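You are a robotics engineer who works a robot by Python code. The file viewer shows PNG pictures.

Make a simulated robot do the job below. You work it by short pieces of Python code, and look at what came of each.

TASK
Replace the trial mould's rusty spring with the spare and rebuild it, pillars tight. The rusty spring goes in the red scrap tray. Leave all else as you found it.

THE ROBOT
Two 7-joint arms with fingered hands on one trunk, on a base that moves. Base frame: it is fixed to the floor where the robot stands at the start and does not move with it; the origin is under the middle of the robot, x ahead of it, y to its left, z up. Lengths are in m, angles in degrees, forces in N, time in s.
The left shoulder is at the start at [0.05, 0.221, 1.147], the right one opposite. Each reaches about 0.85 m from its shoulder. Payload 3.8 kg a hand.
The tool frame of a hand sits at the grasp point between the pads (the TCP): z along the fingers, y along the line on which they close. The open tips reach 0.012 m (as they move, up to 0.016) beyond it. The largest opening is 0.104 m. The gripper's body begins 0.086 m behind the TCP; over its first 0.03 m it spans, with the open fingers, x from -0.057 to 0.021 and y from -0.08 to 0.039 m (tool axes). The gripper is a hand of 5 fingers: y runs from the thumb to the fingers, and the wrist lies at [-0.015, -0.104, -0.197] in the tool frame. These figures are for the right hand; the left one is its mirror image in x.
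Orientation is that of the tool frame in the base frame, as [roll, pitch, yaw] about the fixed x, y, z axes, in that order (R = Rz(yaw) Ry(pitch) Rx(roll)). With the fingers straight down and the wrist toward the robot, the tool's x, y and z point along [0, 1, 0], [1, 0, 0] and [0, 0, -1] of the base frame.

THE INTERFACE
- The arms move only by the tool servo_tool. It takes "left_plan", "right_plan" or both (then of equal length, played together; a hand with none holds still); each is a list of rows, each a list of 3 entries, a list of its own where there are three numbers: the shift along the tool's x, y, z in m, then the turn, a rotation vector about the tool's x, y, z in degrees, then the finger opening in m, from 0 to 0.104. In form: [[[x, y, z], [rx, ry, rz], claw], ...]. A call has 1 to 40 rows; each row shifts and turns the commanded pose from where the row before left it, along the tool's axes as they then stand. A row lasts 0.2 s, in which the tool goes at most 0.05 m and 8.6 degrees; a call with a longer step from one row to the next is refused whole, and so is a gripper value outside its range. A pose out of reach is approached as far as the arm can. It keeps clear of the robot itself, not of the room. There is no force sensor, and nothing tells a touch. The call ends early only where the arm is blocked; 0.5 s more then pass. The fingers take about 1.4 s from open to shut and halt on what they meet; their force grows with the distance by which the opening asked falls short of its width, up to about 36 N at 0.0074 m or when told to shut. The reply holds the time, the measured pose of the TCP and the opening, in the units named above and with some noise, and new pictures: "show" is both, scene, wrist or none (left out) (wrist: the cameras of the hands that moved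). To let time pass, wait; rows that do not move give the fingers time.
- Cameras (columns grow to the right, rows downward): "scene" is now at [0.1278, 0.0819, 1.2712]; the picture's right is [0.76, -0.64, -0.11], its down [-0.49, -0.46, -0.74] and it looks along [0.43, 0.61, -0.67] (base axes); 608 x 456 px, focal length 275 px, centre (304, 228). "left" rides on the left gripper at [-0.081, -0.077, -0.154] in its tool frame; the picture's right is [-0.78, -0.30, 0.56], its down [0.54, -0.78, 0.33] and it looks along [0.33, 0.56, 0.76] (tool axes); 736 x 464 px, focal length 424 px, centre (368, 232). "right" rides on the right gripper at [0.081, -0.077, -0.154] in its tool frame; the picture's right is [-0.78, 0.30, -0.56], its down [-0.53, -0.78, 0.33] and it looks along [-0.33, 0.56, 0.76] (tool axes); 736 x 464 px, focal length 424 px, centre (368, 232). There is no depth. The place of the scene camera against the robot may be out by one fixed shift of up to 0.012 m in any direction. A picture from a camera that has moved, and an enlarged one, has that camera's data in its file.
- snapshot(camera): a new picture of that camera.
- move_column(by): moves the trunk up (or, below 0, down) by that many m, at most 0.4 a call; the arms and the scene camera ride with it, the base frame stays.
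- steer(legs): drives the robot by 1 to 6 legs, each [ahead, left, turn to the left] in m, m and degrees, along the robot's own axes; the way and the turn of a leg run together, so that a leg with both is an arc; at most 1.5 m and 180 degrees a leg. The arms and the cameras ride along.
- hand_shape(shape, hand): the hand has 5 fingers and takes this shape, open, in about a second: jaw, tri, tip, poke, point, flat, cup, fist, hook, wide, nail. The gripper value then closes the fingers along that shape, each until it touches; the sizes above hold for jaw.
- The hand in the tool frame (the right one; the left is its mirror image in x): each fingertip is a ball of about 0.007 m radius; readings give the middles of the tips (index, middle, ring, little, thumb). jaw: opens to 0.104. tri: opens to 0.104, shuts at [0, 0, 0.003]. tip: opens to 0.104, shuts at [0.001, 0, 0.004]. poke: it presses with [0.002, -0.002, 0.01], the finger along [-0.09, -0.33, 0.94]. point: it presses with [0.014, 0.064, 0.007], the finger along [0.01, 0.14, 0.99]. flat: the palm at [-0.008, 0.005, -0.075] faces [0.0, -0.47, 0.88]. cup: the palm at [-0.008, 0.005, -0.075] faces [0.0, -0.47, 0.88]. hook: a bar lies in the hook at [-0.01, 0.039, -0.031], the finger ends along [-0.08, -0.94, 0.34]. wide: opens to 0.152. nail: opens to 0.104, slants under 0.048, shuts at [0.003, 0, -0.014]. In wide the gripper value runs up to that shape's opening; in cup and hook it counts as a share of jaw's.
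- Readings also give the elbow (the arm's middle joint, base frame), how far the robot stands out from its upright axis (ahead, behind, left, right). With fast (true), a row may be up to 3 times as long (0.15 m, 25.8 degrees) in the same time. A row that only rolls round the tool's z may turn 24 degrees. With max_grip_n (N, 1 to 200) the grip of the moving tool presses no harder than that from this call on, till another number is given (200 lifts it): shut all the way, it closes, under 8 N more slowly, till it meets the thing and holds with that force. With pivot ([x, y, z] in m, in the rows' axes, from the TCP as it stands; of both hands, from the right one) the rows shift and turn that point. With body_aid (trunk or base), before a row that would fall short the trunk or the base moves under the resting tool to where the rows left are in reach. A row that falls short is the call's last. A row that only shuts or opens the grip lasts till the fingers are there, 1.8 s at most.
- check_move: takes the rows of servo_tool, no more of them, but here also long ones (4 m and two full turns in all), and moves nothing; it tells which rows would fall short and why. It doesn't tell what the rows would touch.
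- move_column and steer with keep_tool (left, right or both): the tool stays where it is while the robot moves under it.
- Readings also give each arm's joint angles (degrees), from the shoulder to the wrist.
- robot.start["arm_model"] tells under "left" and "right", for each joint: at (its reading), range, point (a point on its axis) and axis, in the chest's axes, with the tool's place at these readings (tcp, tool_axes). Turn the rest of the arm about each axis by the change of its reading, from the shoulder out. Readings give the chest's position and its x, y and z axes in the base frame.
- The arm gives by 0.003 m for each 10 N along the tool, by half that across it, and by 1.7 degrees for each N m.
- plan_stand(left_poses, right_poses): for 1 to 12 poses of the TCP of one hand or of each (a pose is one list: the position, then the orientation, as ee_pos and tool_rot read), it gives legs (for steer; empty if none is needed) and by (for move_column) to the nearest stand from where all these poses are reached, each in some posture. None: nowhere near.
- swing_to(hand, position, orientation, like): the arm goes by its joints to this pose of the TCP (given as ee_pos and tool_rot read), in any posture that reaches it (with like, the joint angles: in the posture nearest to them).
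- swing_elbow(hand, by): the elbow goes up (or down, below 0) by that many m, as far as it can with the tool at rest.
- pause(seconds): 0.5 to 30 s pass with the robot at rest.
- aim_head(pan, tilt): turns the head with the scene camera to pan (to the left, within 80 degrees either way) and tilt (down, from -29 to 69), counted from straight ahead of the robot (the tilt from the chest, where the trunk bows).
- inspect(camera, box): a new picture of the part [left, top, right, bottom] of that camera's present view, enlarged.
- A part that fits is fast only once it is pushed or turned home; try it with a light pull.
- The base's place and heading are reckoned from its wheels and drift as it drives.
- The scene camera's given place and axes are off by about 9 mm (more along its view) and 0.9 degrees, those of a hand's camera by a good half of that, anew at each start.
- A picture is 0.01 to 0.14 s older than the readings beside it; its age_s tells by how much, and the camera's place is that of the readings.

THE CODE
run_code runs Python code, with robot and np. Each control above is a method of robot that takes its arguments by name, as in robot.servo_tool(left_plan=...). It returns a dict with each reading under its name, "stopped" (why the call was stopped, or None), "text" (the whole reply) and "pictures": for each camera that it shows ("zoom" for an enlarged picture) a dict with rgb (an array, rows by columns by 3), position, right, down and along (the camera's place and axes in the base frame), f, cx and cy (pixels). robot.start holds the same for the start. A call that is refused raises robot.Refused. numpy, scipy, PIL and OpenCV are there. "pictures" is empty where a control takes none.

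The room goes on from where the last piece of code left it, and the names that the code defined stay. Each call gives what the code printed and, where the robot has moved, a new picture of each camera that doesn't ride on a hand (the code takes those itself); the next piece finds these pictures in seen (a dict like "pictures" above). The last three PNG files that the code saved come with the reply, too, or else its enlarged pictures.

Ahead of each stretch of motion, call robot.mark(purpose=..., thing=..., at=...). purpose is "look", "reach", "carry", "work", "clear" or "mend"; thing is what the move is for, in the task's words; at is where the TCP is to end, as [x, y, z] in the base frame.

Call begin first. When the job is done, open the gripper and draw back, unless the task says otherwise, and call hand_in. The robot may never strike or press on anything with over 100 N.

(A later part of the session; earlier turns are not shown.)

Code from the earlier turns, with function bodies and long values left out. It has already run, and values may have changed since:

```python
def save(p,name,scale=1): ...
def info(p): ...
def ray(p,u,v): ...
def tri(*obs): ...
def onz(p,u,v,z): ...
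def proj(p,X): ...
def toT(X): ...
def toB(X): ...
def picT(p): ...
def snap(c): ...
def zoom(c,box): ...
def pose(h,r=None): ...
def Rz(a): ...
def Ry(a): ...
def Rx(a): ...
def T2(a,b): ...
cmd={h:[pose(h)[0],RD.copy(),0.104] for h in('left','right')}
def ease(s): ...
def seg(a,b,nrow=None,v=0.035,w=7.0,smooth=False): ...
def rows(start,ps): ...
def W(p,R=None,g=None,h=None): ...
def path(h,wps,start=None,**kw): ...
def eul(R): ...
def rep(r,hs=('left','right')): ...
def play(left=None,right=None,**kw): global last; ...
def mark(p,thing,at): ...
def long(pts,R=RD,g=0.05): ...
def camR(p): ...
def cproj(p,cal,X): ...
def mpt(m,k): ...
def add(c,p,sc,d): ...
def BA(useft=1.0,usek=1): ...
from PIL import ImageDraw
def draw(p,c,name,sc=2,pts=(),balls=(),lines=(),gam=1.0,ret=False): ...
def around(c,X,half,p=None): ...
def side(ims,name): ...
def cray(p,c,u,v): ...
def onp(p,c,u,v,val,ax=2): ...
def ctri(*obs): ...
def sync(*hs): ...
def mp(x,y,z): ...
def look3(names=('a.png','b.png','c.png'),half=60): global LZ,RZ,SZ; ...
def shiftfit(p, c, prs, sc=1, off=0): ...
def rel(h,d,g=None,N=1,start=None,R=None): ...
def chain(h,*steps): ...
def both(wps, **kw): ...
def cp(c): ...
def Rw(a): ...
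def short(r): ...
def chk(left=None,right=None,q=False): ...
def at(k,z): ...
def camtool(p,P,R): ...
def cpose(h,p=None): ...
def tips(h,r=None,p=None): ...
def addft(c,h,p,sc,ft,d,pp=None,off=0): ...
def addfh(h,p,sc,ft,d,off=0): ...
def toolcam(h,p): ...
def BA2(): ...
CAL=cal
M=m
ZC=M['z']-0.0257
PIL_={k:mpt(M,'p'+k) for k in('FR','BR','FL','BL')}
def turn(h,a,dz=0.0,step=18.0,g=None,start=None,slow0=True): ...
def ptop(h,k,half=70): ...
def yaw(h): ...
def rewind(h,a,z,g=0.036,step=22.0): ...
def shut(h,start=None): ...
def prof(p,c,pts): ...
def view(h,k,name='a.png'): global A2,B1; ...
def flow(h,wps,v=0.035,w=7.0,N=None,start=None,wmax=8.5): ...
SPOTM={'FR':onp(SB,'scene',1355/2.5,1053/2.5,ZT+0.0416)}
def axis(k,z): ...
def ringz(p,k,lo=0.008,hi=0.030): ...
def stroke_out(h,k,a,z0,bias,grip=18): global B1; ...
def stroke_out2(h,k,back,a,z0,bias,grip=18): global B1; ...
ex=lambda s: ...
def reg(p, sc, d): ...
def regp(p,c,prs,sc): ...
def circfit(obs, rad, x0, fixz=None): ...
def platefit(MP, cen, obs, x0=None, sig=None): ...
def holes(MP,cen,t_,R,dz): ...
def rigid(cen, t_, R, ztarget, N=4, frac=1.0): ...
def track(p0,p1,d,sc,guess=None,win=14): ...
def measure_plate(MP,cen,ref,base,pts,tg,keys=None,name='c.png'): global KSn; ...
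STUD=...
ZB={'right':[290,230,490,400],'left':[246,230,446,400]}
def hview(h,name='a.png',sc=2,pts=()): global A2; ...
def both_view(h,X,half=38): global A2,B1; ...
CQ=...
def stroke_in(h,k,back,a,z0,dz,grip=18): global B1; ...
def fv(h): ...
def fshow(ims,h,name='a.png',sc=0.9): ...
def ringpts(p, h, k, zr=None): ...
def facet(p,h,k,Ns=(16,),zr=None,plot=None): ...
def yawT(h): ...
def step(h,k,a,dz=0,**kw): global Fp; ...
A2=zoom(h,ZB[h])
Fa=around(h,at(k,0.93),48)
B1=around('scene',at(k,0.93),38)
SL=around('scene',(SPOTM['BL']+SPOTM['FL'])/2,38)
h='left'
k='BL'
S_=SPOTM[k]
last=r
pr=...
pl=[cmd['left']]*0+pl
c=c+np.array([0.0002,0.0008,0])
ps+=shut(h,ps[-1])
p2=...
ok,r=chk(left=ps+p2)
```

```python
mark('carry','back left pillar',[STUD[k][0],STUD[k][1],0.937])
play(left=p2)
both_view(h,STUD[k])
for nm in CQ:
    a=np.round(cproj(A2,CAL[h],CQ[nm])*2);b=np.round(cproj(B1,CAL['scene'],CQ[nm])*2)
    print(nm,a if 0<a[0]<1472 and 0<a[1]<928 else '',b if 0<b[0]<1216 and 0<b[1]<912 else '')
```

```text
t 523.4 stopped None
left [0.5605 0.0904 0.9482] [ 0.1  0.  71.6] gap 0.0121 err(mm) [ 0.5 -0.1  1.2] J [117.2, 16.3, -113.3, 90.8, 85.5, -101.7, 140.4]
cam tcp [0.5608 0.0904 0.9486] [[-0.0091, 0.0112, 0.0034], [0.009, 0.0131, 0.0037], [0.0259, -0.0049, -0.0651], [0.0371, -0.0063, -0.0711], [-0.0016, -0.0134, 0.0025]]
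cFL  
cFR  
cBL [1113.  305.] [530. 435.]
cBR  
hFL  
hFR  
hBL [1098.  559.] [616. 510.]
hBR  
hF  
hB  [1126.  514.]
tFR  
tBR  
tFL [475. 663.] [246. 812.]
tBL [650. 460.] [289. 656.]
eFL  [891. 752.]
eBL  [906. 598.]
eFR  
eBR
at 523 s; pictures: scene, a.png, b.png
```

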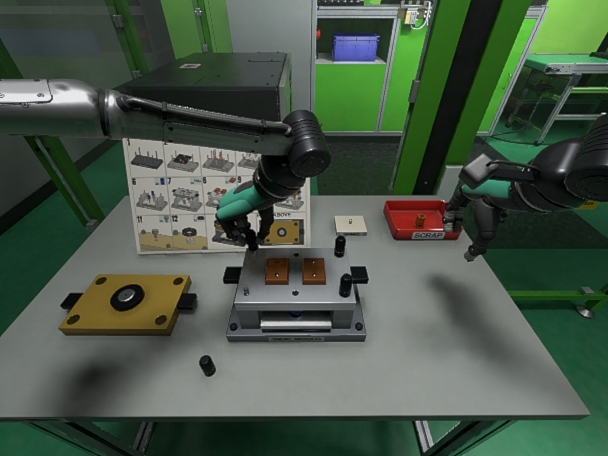

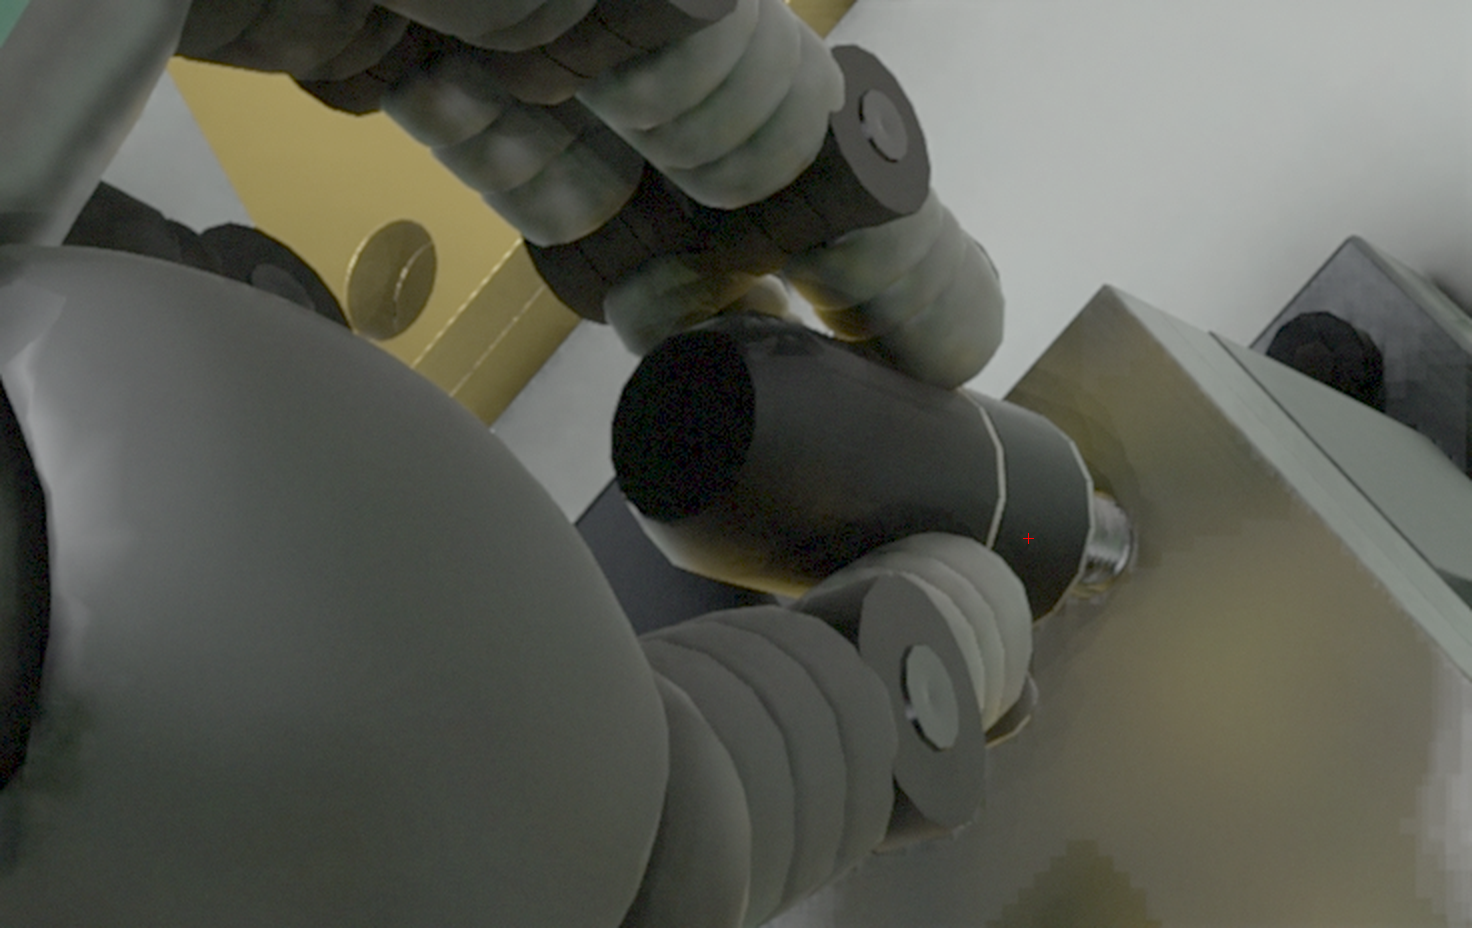

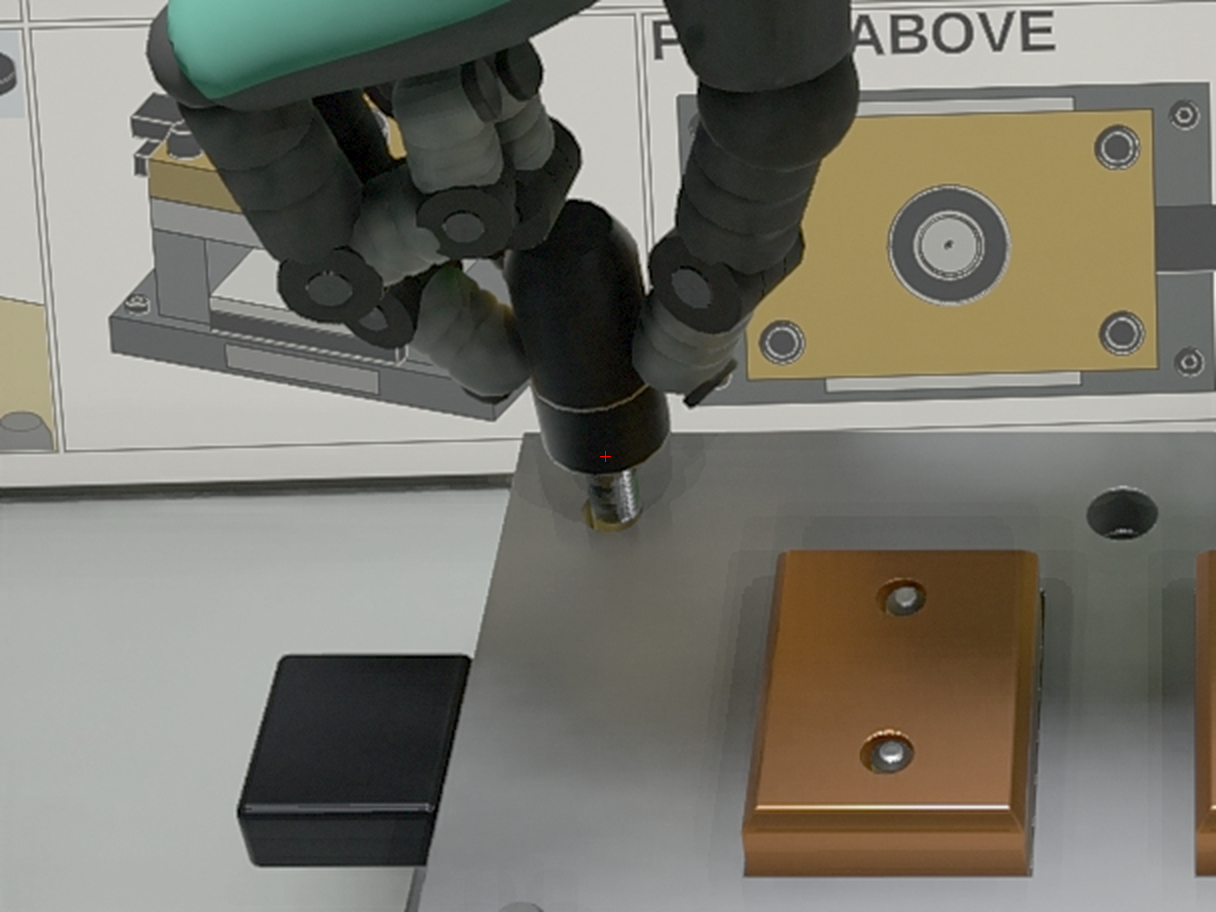

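```python
print(np.round(cproj(A2,CAL[h],mpt(M,'bBL'))*2))
Ar=regp(A2,h,[(CQ['cBL'],(1107,285)),(mpt(M,'bBL'),(1354,235))],2)
Br=regp(B1,'scene',[(CQ['cBL'],(524,433)),(CQ['hB'],(1122,513)),(CQ['eFL'],(888,752)),(CQ['eBL'],(903,597)),(CQ['hBL'],(612,510))],2)
footH=[(1074,447),(1089,481),(1091,528),(1080,578),(1055,610)];footS=[(544,443),(556,462),(582,473),(612,474),(640,463),(661,446),(669,428)]
x,e=circfit([(Ar,h,2,footH),(Br,'scene',2,footS)],0.0098,[*STUD[k][:2],0.925]);print(x,e)
for z in (0.925,0.926):
    print(z,circfit([(Ar,h,2,footH)],0.0098,[*STUD[k][:2],z],z)[0],circfit([(Br,'scene',2,footS)],0.0098,[*STUD[k][:2],z],z)[0])
print('hole',circfit([(Ar,h,2,[(1101,492),(1126,509),(1138,545),(1127,580),(1100,600)])],0.0046,[*STUD[k][:2],ZC],ZC),circfit([(Br,'scene',2,[(582,514),(590,526),(610,531),(632,525),(642,511)])],0.0046,[*STUD[k][:2],ZC],ZC))
ringH=[(984,411),(1000,446),(1002,495),(991,543)];ringS=[(538,397),(556,408),(584,410),(612,404),(636,394)]
print('ring',circfit([(Ar,h,2,ringH),(Br,'scene',2,ringS)],0.0098,[*STUD[k][:2],0.938]))
print('top',onp(Ar,h,683/2,425/2,x[2]+0.0416),STUD[k])
```

```text
[1354.  241.]
reg left [-1.2  0.2 -2.9] [ 0.5  2.2 -0.7 -3. ]
reg scene [ 0.9 -0.4 -1.1] [ 0.6  0.4  0.7  0.  -0.5 -0.  -0.4  0.3 -0.2 -0.7]
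[0.5596 0.0892 0.926 ] [ 0.24  0.1  -0.23 -0.13 -0.45 -0.36 -0.12  0.02  0.29  0.01  0.09  0.11]
0.925 [0.5596 0.0901 0.925 ] [0.5606 0.0893 0.925 ]
0.926 [0.5599 0.0896 0.926 ] [0.5596 0.089  0.926 ]
hole (array([0.5603, 0.0902, 0.9079]), array([ 0.25, -0.04, -0.07,  0.03,  0.21])) (array([0.5598, 0.0901, 0.9079]), array([ 0.18, -0.01, -0.11,  0.13,  0.08]))
ring (array([0.5597, 0.09  , 0.9395]), array([ 0.08,  0.08, -0.14, -0.07, -0.13,  0.21, -0.06, -0.21,  0.27]))
top [0.5601 0.0897 0.9676] [0.56   0.0905 0.9199]
at 523 s; pictures: none, as the robot has not moved
```

```python
im=draw(Br,'scene',0,8,gam=.55,ret=1).crop((2080,1620,2800,2220))
d=ImageDraw.Draw(im)
for z in (0.9085,0.912,0.916):
    for dy in (-0.004,0,0.004):
        u,v=cproj(Br,CAL['scene'],np.r_[STUD[k][0],STUD[k][1]+dy,z])*8-np.array([2080,1620]);d.ellipse([u-2,v-2,u+2,v+2],fill=(255,0,0))
th=np.linspace(0,2*np.pi,40)
uv=cproj(Br,CAL['scene'],np.c_[x[0]+0.0098*np.cos(th),x[1]+0.0098*np.sin(th),np.full(40,x[2])])*8-np.array([2080,1620])
for u,v in uv:d.ellipse([u-1,v-1,u+1,v+1],fill=(0,255,0))
im2=draw(Ar,h,0,6,gam=.5,ret=1).crop((2900,1300,3620,1900));d=ImageDraw.Draw(im2)
for z in (0.9085,):
    uv=cproj(Ar,CAL[h],np.c_[STUD[k][0]+0.004*np.cos(th),STUD[k][1]+0.004*np.sin(th),np.full(40,z)])*6-np.array([2900,1300])
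    for u,v in uv:d.ellipse([u-1,v-1,u+1,v+1],fill=(255,0,0))
uv=cproj(Ar,CAL[h],np.c_[x[0]+0.0098*np.cos(th),x[1]+0.0098*np.sin(th),np.full(40,x[2])])*6-np.array([2900,1300])
for u,v in uv:d.ellipse([u-1,v-1,u+1,v+1],fill=(0,255,0))
side([im,im2],'a.png')
```

```text
at 523 s; pictures: a.png
```

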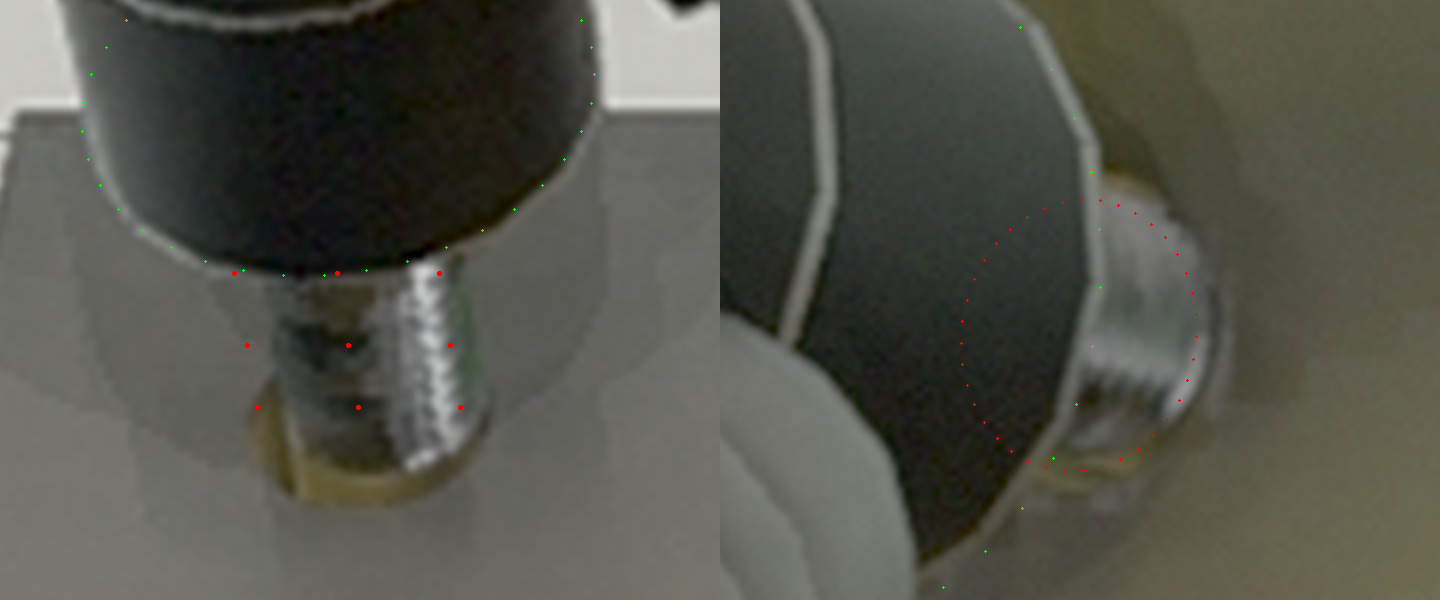

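```python
ps=chain(h,((0.0002,0.0001,-0.004),None,2),((0,0,-0.006),None,4))
play(left=ps)
A2=zoom(h,ZB[h]);B1=around('scene',STUD[k],38);print('cam tcp',cpose(h,A2)[0],last[h+'_fingertips'])
side([draw(A2,h,0,1.25,gam=.5,ret=1),draw(B1,'scene',0,1.27,gam=.6,ret=1)],'a.png');print(ringz(B1,k,0.011,0.032))
```

```text
t 524.9 stopped None
left [0.5599 0.0894 0.9393] [ 0.  -0.1 71.6] gap 0.0123 err(mm) [-0.3 -1.2  2.3] J [116.2, 16.1, -113.7, 90.8, 84.7, -101.1, 141.1]
cam tcp [0.5593 0.087  0.9381] [[-0.0091, 0.0112, 0.0034], [0.0104, 0.0132, 0.0032], [0.0259, -0.0049, -0.0651], [0.0371, -0.0063, -0.0711], [-0.0001, -0.0135, 0.0029]]
(20.1, 14.0)
at 525 s; pictures: scene, a.png
```

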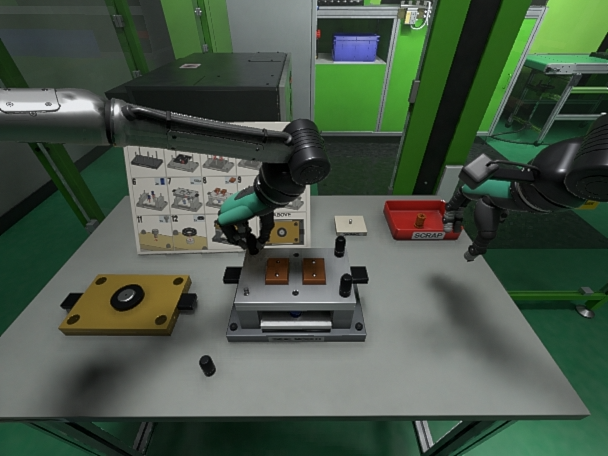

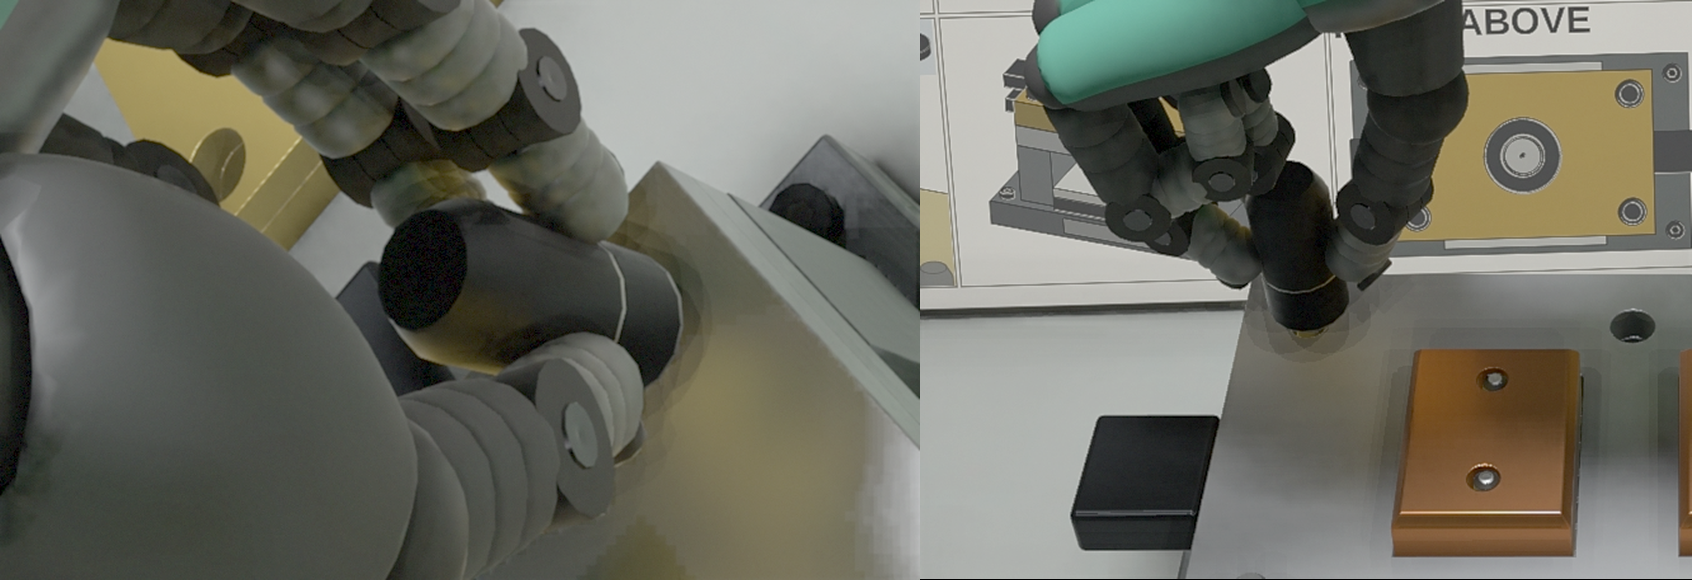

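```python
Ar=regp(A2,h,[(CQ['cBL'],(660,160)),(mpt(M,'bBL'),(827,134))],1.25)
o=920
Br=regp(B1,'scene',[(CQ['hB'],(1633-o,326)),(CQ['eFL'],(1485-o,478)),(CQ['eBL'],(1494-o,380))],1.27)
fH=[(670,277),(680,296),(682,326),(675,358),(660,378)];fS=[(1268-o,308),(1277-o,322),(1294-o,330),(1314-o,330),(1332-o,324),(1345-o,311)]
print(circfit([(Ar,h,1.25,fH),(Br,'scene',1.27,fS)],0.0098,[*STUD[k][:2],0.917]))
```

```text
reg left [-0.2  4.  -3. ] [ 0.5  2.6 -0.7 -3.6]
reg scene [-1.  -0.5  1.1] [ 0.5  0.5 -0.4 -0.4  0.  -0. ]
(array([0.5596, 0.0898, 0.916 ]), array([ 0.01,  0.11, -0.11,  0.03, -0.2 ,  0.16, -0.2 , -0.06,  0.02,  0.24,  0.05]))
at 525 s; pictures: none, as the robot has not moved
```

```python
mark('work','back left pillar',axis(k,0.931))
s=cmd[h]
ps=seg(s,[np.r_[STUD[k][:2],0.9322],s[1],0.0],nrow=3)
ps+=turn(h,-275,-0.0011,step=22,start=ps[-1])
ok,r=chk(left=ps)
if ok:
    play(left=ps,max_grip_n=16)
    view(h,k);Fp=fv(h);print(facet(Fp,h,k,zr=ZC+0.018),yawT(h),last['left joints allow a turn about the tool\'s z of'])
```

```text
every row is in reach
t 528.9 stopped None
left [0.5608 0.0919 0.9339] [ -0.2  -0.2 157.3] gap 0.0131 err(mm) [0.8 1.4 2.8] J [105.3, 5.6, -110.5, 48.4, 119.8, -115.9, -161.3]
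ring (10.4, 2.9) [[-0.0091, 0.0112, 0.0034], [0.0104, 0.0132, 0.0032], [0.0259, -0.0049, -0.0651], [0.0371, -0.0063, -0.0711], [-0.0009, -0.0138, 0.0025]]
[(16, 18.7, 0.013, 78)] 157.0 [10.0, -160.0]
at 529 s; pictures: scene, a.png
```

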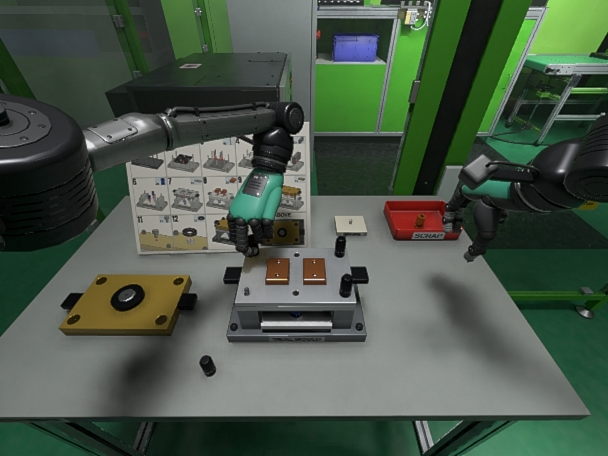

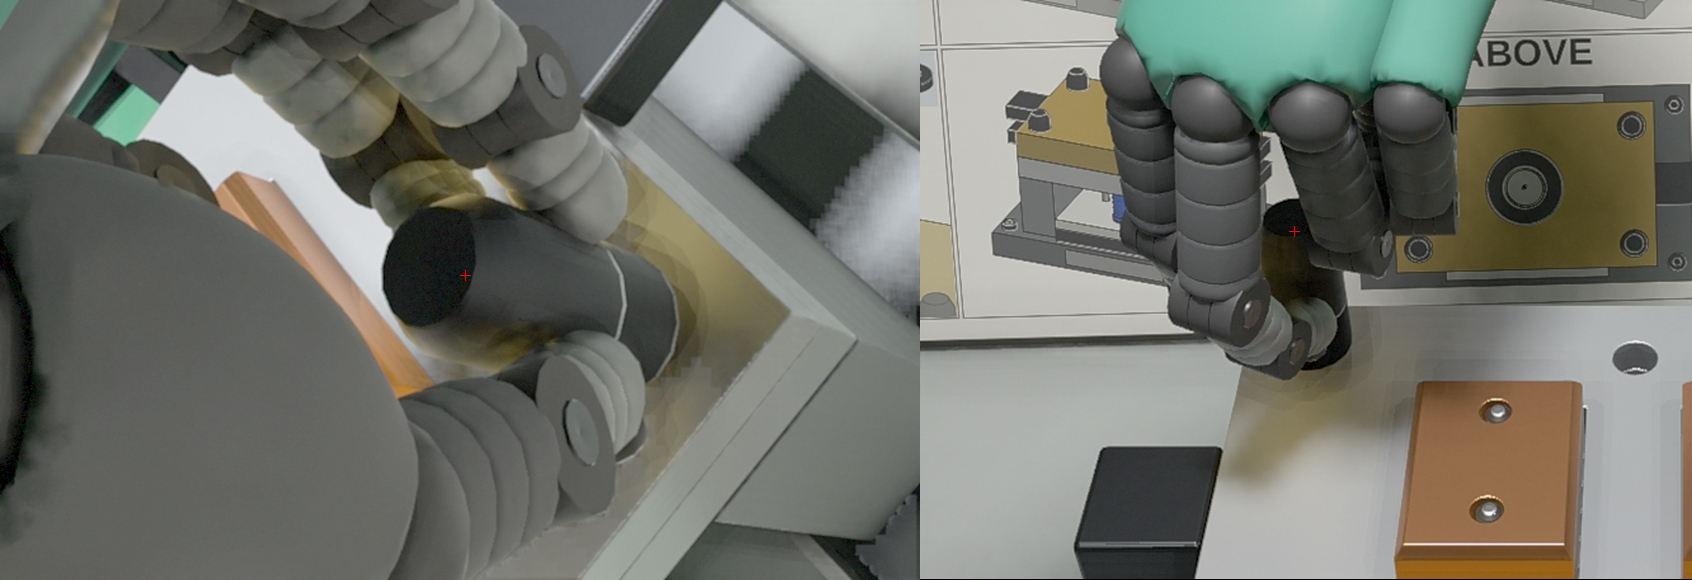

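```python
def back(h,k,a,z0):
    global B1
    ps=rewind(h,a,z0,g=0.033);ok,r=chk(**{h:ps},q=True)
    if not ok: print(short(r));return None
    r=play(**{h:ps});B1=around('scene',at(k,0.93),38);z=ringz(B1,k,0.011,0.024);print('ring',z);return z
def fwd(h,k,a,dz,grip=18):
    ps=shut(h);ps+=turn(h,-a,dz,step=22,start=ps[-1])
    r=play(**{h:ps},max_grip_n=grip);print(r[h+'_fingertips'][:2],r[h+'_fingertips'][4],round(yawT(h)));return r
z=back(h,k,280,0.9345)
draw(B1,'scene','a.png',1.5,gam=.6,pts=[PIL_[k]])
```

```text
t 533.0 stopped None
left [0.561  0.0892 0.9368] [-0.   0.2 77.1] gap 0.035 err(mm) [ 1.  -1.3  2.3] J [120.7, 12.1, -120.4, 87.7, 93.0, -97.4, 144.5]
ring (17.9, 13.5)
at 533 s; pictures: scene, a.png
```

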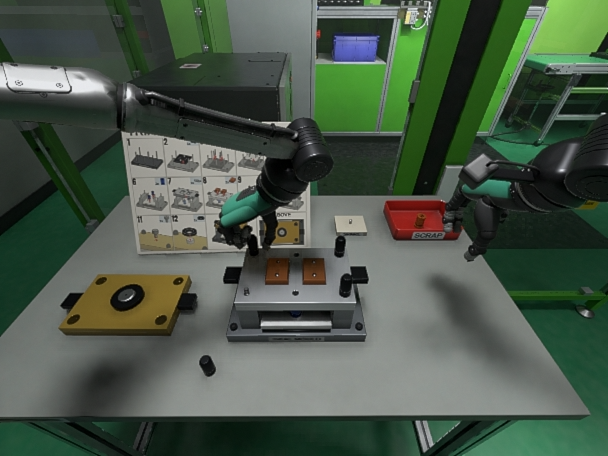

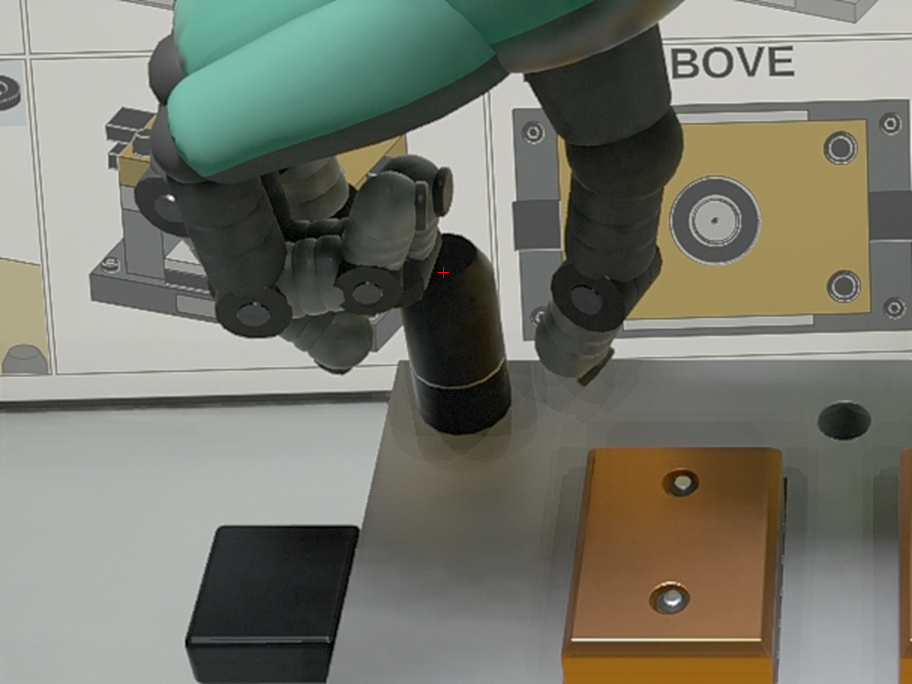

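```python
prev=z[0]
for i in range(4):
    r=fwd(h,k,280,-0.0015)
    if r['stopped'] or abs(r[h+'_fingertips'][4][0])>0.005: print('halt');break
    z=back(h,k,280,0.9335-0.001*i)
    if z is None or z[0]>prev-0.3: print('halt2');break
    prev=z[0]
draw(B1,'scene','a.png',1.5,gam=.6,pts=[PIL_[k]])
```

```text
t 537.4 stopped None
left [0.5608 0.0916 0.9344] [  0.1   0.2 156.8] gap 0.0131 err(mm) [0.8 1.1 1.4] J [105.9, 6.0, -110.9, 49.3, 120.4, -115.5, -161.5]
[[-0.0089, 0.0099, 0.0037], [0.0092, 0.0128, 0.0026]] [-0.0005, -0.0137, 0.0021] 157
t 542.2 stopped None
left [0.5604 0.0899 0.9343] [-0.1 -0.3 76.8] gap 0.0325 err(mm) [ 0.4 -0.6  0.8] J [119.9, 12.7, -119.2, 88.2, 91.6, -98.4, 144.8]
ring (16.9, 14.5)
t 546.6 stopped None
left [0.5617 0.0905 0.9334] [  0.2  -0.1 156.6] gap 0.012 err(mm) [1.7 0.  1.4] J [107.4, 5.3, -113.5, 48.8, 122.9, -115.1, -162.5]
[[-0.0088, 0.012, 0.0032], [0.008, 0.0128, 0.0039]] [-0.0002, -0.0131, 0.0028] 157
t 551.4 stopped None
left [0.5599 0.0878 0.9354] [ 0.1  0.2 77. ] gap 0.0337 err(mm) [-0.1 -2.7  2.9] J [121.2, 12.0, -120.6, 88.0, 93.4, -97.3, 144.6]
ring (16.0, 12.9)
t 555.9 stopped None
left [0.5624 0.0906 0.9321] [  0.4   0.4 156.6] gap 0.0136 err(mm) [2.4 0.1 1.1] J [107.1, 5.5, -112.8, 49.0, 122.2, -114.8, -162.5]
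[[-0.0094, 0.0129, 0.0031], [0.0091, 0.0142, 0.004]] [-0.0004, -0.0113, 0.0017] 157
t 560.7 stopped None
left [0.5599 0.0895 0.9328] [-0.1  0.2 76.8] gap 0.0321 err(mm) [-0.1 -1.   1.3] J [120.4, 12.3, -120.4, 88.2, 92.5, -97.2, 144.7]
ring (15.0, 13.7)
t 565.4 stopped None
left [0.5608 0.0896 0.9318] [  0.    0.1 156.5] gap 0.0108 err(mm) [ 0.8 -0.9  1.8] J [106.0, 5.6, -111.3, 49.0, 120.7, -115.4, -161.9]
[[-0.0093, 0.0136, 0.0042], [0.0083, 0.0133, 0.0037]] [-0.0021, -0.0122, 0.0026] 157
t 570.4 stopped None
left [0.5589 0.0885 0.9311] [-0.1  0.1 76.7] gap 0.0342 err(mm) [-1.1 -2.   0.6] J [119.6, 12.3, -120.0, 87.9, 91.9, -97.3, 144.7]
ring (14.2, 13.7)
at 570 s; pictures: scene, a.png
```

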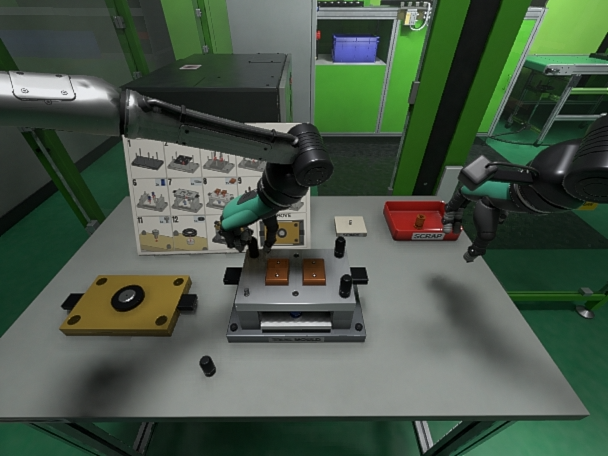

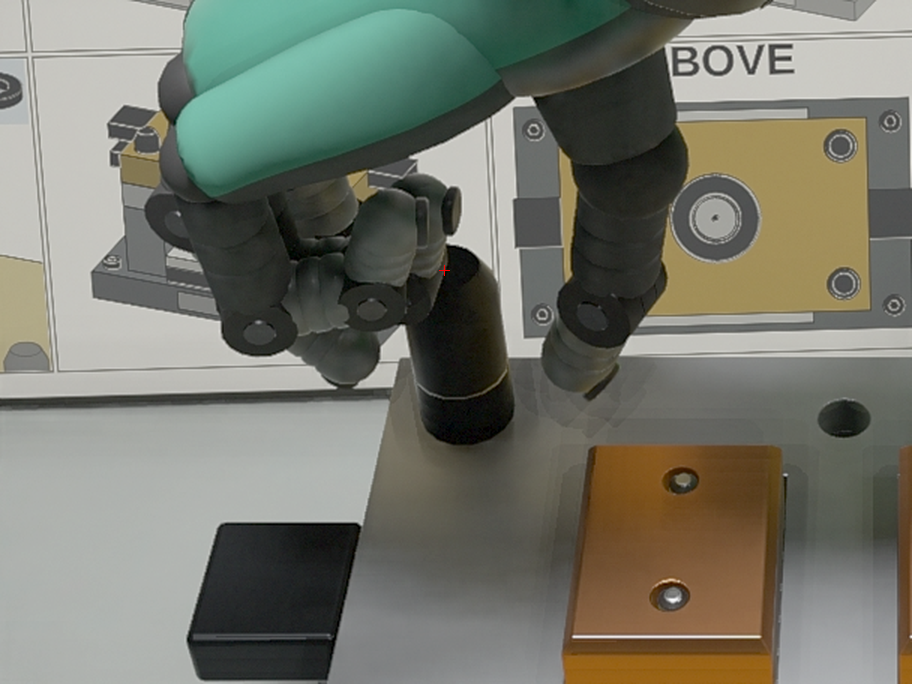

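```python
Fq=fv(h);print(facet(Fq,h,k))
r=fwd(h,k,120,-0.0005,20)
Fp=fv(h);print(facet(Fp,h,k));Fq=Fp
if abs(r[h+'_fingertips'][4][0])<0.005: Fp=step(h,k,36,-0.0001)
fshow([Fq,Fp],h,'b.png')
```

```text
[(16, 12.3, 0.018, 123)]
t 573.3 stopped None
left [0.559  0.0905 0.9319] [  0.2  -0.2 -43.6] gap 0.0126 err(mm) [-1.   0.1  1.9] J [123.6, 46.9, -123.3, 110.2, 88.9, -35.5, 20.6]
[[-0.01, 0.0107, 0.0025], [0.0091, 0.0132, 0.003]] [0.0005, -0.0143, 0.0014] -43
[(16, 10.9, 0.016, 75)]
t 574.5 stopped None
left [0.5594 0.0909 0.931 ] [  0.2  -0.5 -79.5] gap 0.0125 err(mm) [-0.6  0.4  1.1] J [108.4, 46.1, -107.2, 94.6, 121.8, -50.0, -44.1]
facet [(16, 7.8, 0.014, 63)] ring (13.6, 29.8) [[-0.0087, 0.0109, 0.0037], [0.0099, 0.0109, 0.0026]] [-0.0031, -0.0141, 0.0017] -79
at 574 s; pictures: scene, b.png
```

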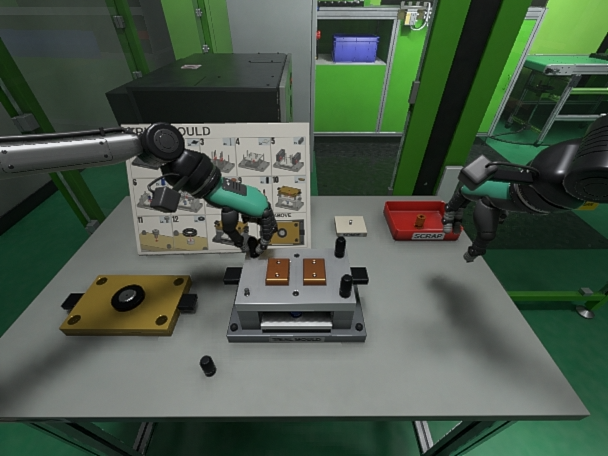

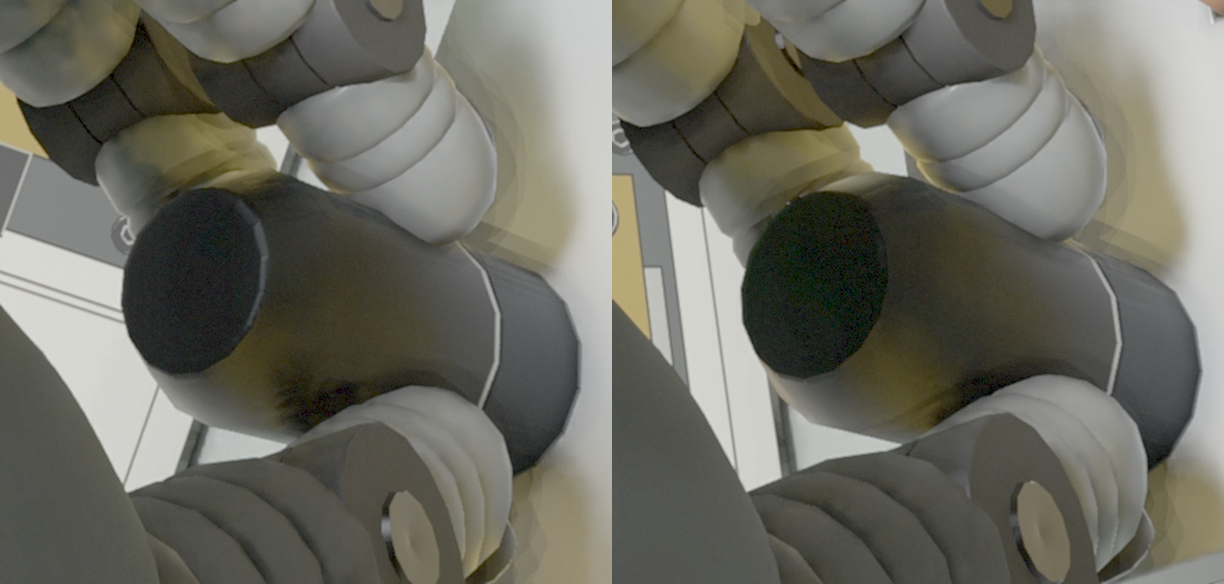

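```python
Fq=Fp;Fp=step(h,k,32)
fshow([Fq,Fp],h,'b.png')
```

```text
t 575.7 stopped None
left [0.5613 0.091  0.9315] [   0.5   -0.1 -111.1] gap 0.0113 err(mm) [1.3 0.5 1.6] J [103.5, 36.6, -100.5, 77.7, 132.3, -73.2, -78.7]
facet [(16, 9.8, 0.014, 61)] ring (20.3, 3.1) [[-0.0105, 0.0104, 0.0037], [0.008, 0.011, 0.0024]] [-0.0048, -0.0136, 0.0022] -111
at 576 s; pictures: scene, b.png
```

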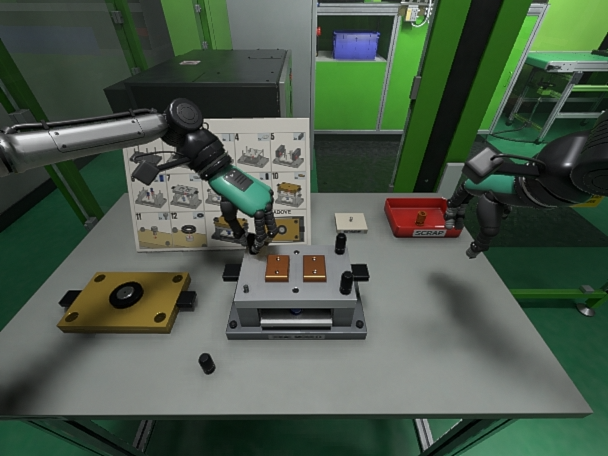

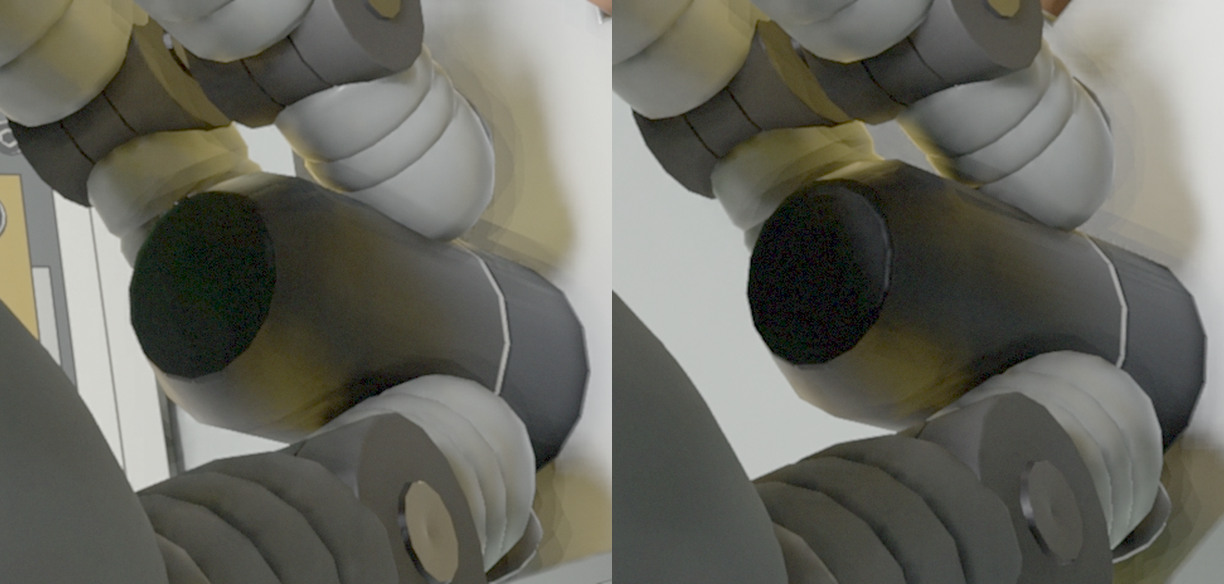

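```python
Fq=Fp;Fp=step(h,k,19)
fshow([Fq,Fp],h,'b.png')
```

```text
t 576.7 stopped None
left [0.5615 0.091  0.9317] [   0.3    0.1 -130.1] gap 0.0108 err(mm) [1.5 0.6 1.8] J [101.3, 29.0, -98.8, 67.0, 132.3, -86.8, -95.5]
facet [(16, 20.8, 0.013, 53)] ring (21.4, 1.7) [[-0.0087, 0.0115, 0.005], [0.008, 0.011, 0.0024]] [-0.0048, -0.0136, 0.0022] -130
at 577 s; pictures: scene, b.png
```

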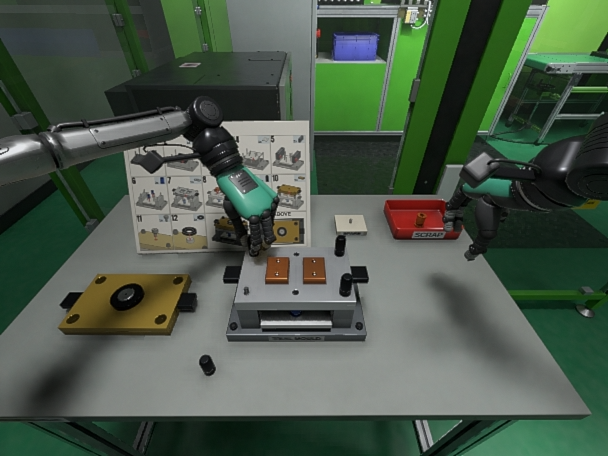

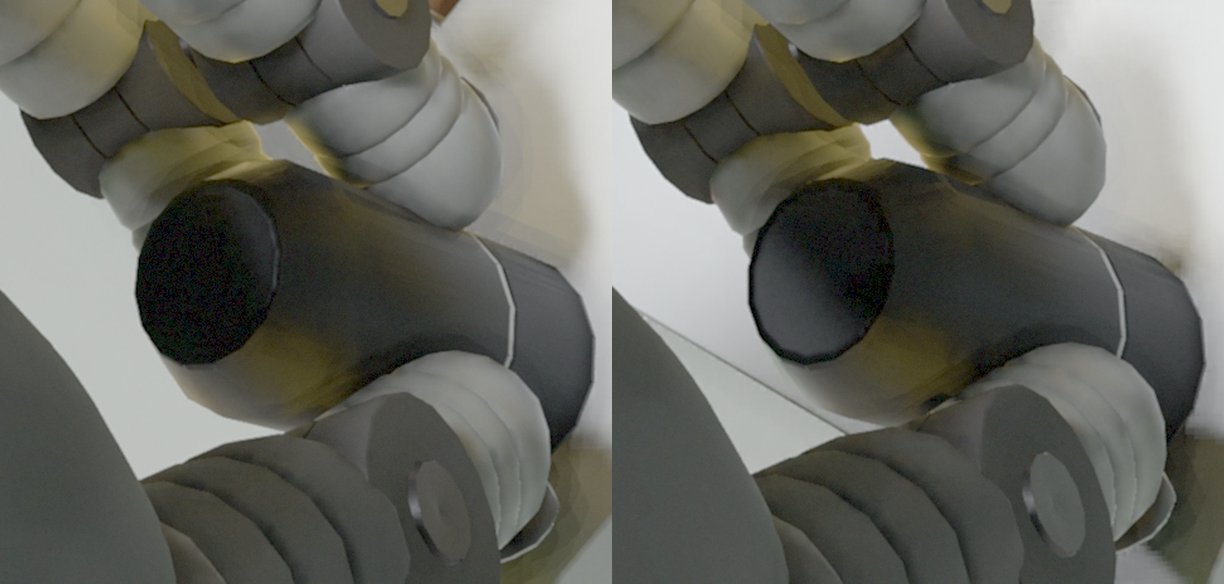

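```python
Fq=Fp;Fp=step(h,k,19)
fshow([Fq,Fp],h,'b.png')
```

```text
t 577.7 stopped None
left [0.5622 0.0905 0.9301] [   0.3    0.2 -148.8] gap 0.0105 err(mm) [2.1 0.  0.2] J [101.8, 21.1, -100.0, 57.8, 131.5, -98.7, -112.1]
facet [(16, 15.0, 0.013, 62)] ring (17.4, 6.7) [[-0.0093, 0.0137, 0.0052], [0.008, 0.011, 0.0024]] [-0.0048, -0.0136, 0.0022] -149
at 578 s; pictures: scene, b.png
```

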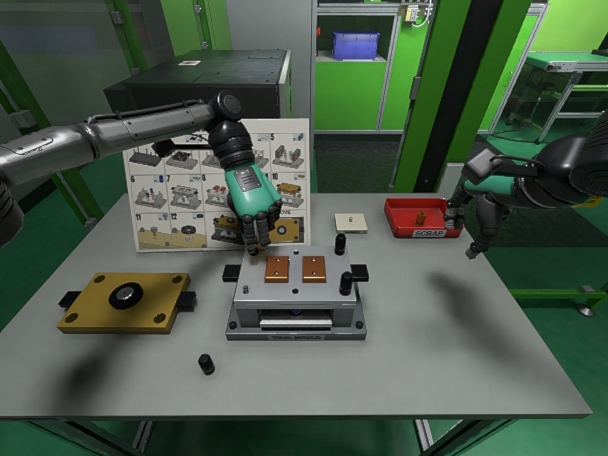

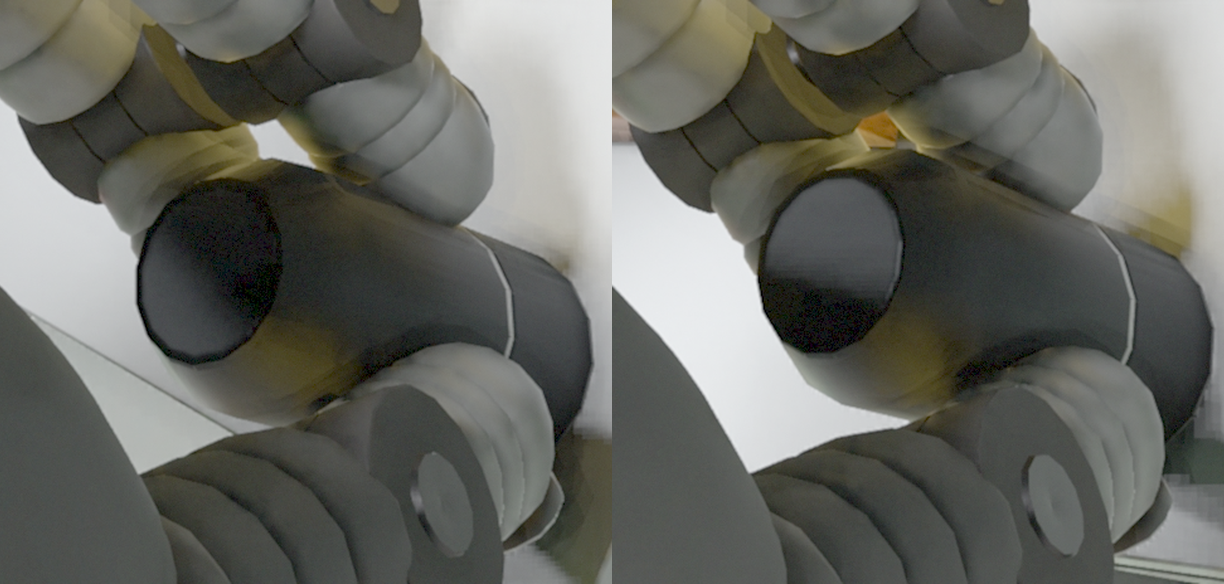

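```python
Fq=Fp;Fp=step(h,k,18)
fshow([Fq,Fp],h,'b.png')
```

```text
t 578.8 stopped None
left [0.5616 0.0884 0.9306] [   0.1    0.2 -167. ] gap 0.0105 err(mm) [ 1.6 -2.1  0.7] J [101.1, 14.4, -99.7, 50.7, 126.3, -108.7, -127.9]
facet [(16, 13.4, 0.014, 67)] ring (13.5, 12.2) [[-0.0096, 0.0141, 0.0047], [0.0099, 0.0107, 0.0028]] [-0.0048, -0.0136, 0.0022] -167
at 579 s; pictures: scene, b.png
```

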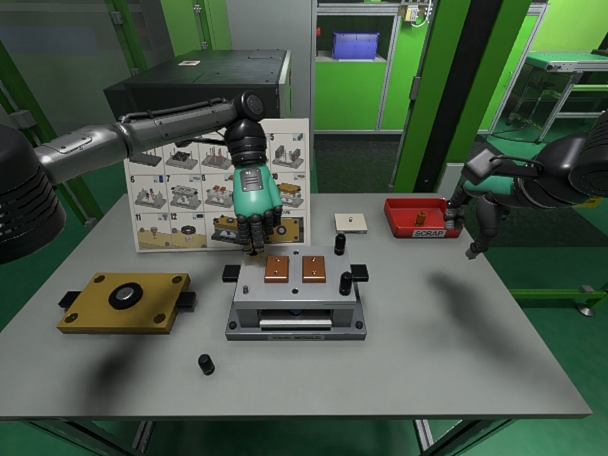

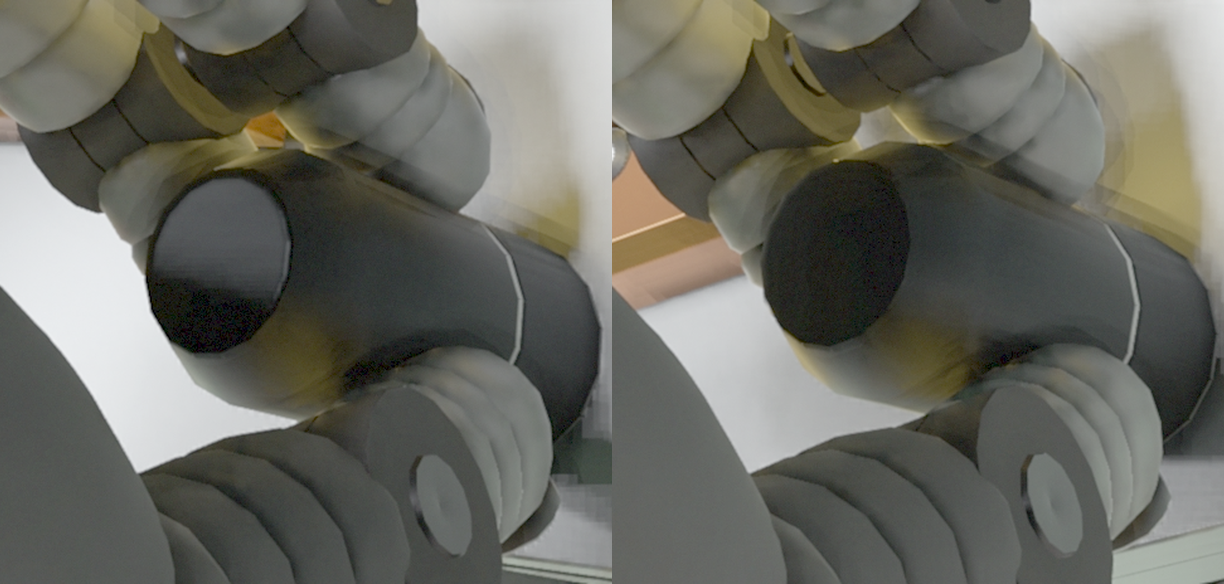

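```python
mark('clear','back left pillar',axis(k,0.975))
ps=chain(h,((0,0,0),0.034,1),((0,0,0.018),0.036,1),((0,0,0.026),0.036,2))
r=play(left=ps)
Fa=around(h,at(k,0.93),48);print(facet(Fa,h,k),r['left_fingertips'])
B1=around('scene',at(k,0.93),38);print(ringz(B1,k,0.011,0.024))
side([draw(Fa,h,0,1.25,gam=.5,ret=1),draw(B1,'scene',0,1.27,gam=.6,pts=[PIL_[k]],ret=1)],'a.png')
```

```text
t 580.8 stopped None
left [0.5605 0.091  0.9758] [   0.     0.1 -167.4] gap 0.0371 err(mm) [0.5 0.5 1.9] J [104.8, 14.3, -98.6, 50.4, 128.2, -112.6, -126.4]
[(16, 13.5, 0.016, 122)] [[-0.0086, 0.0254, 0.0036], [0.0082, 0.0247, 0.0029], [0.025, -0.0067, -0.0563], [0.0358, -0.0088, -0.062], [-0.0005, -0.0258, 0.0034]]
(13.8, 19.8)
at 581 s; pictures: scene, a.png
```

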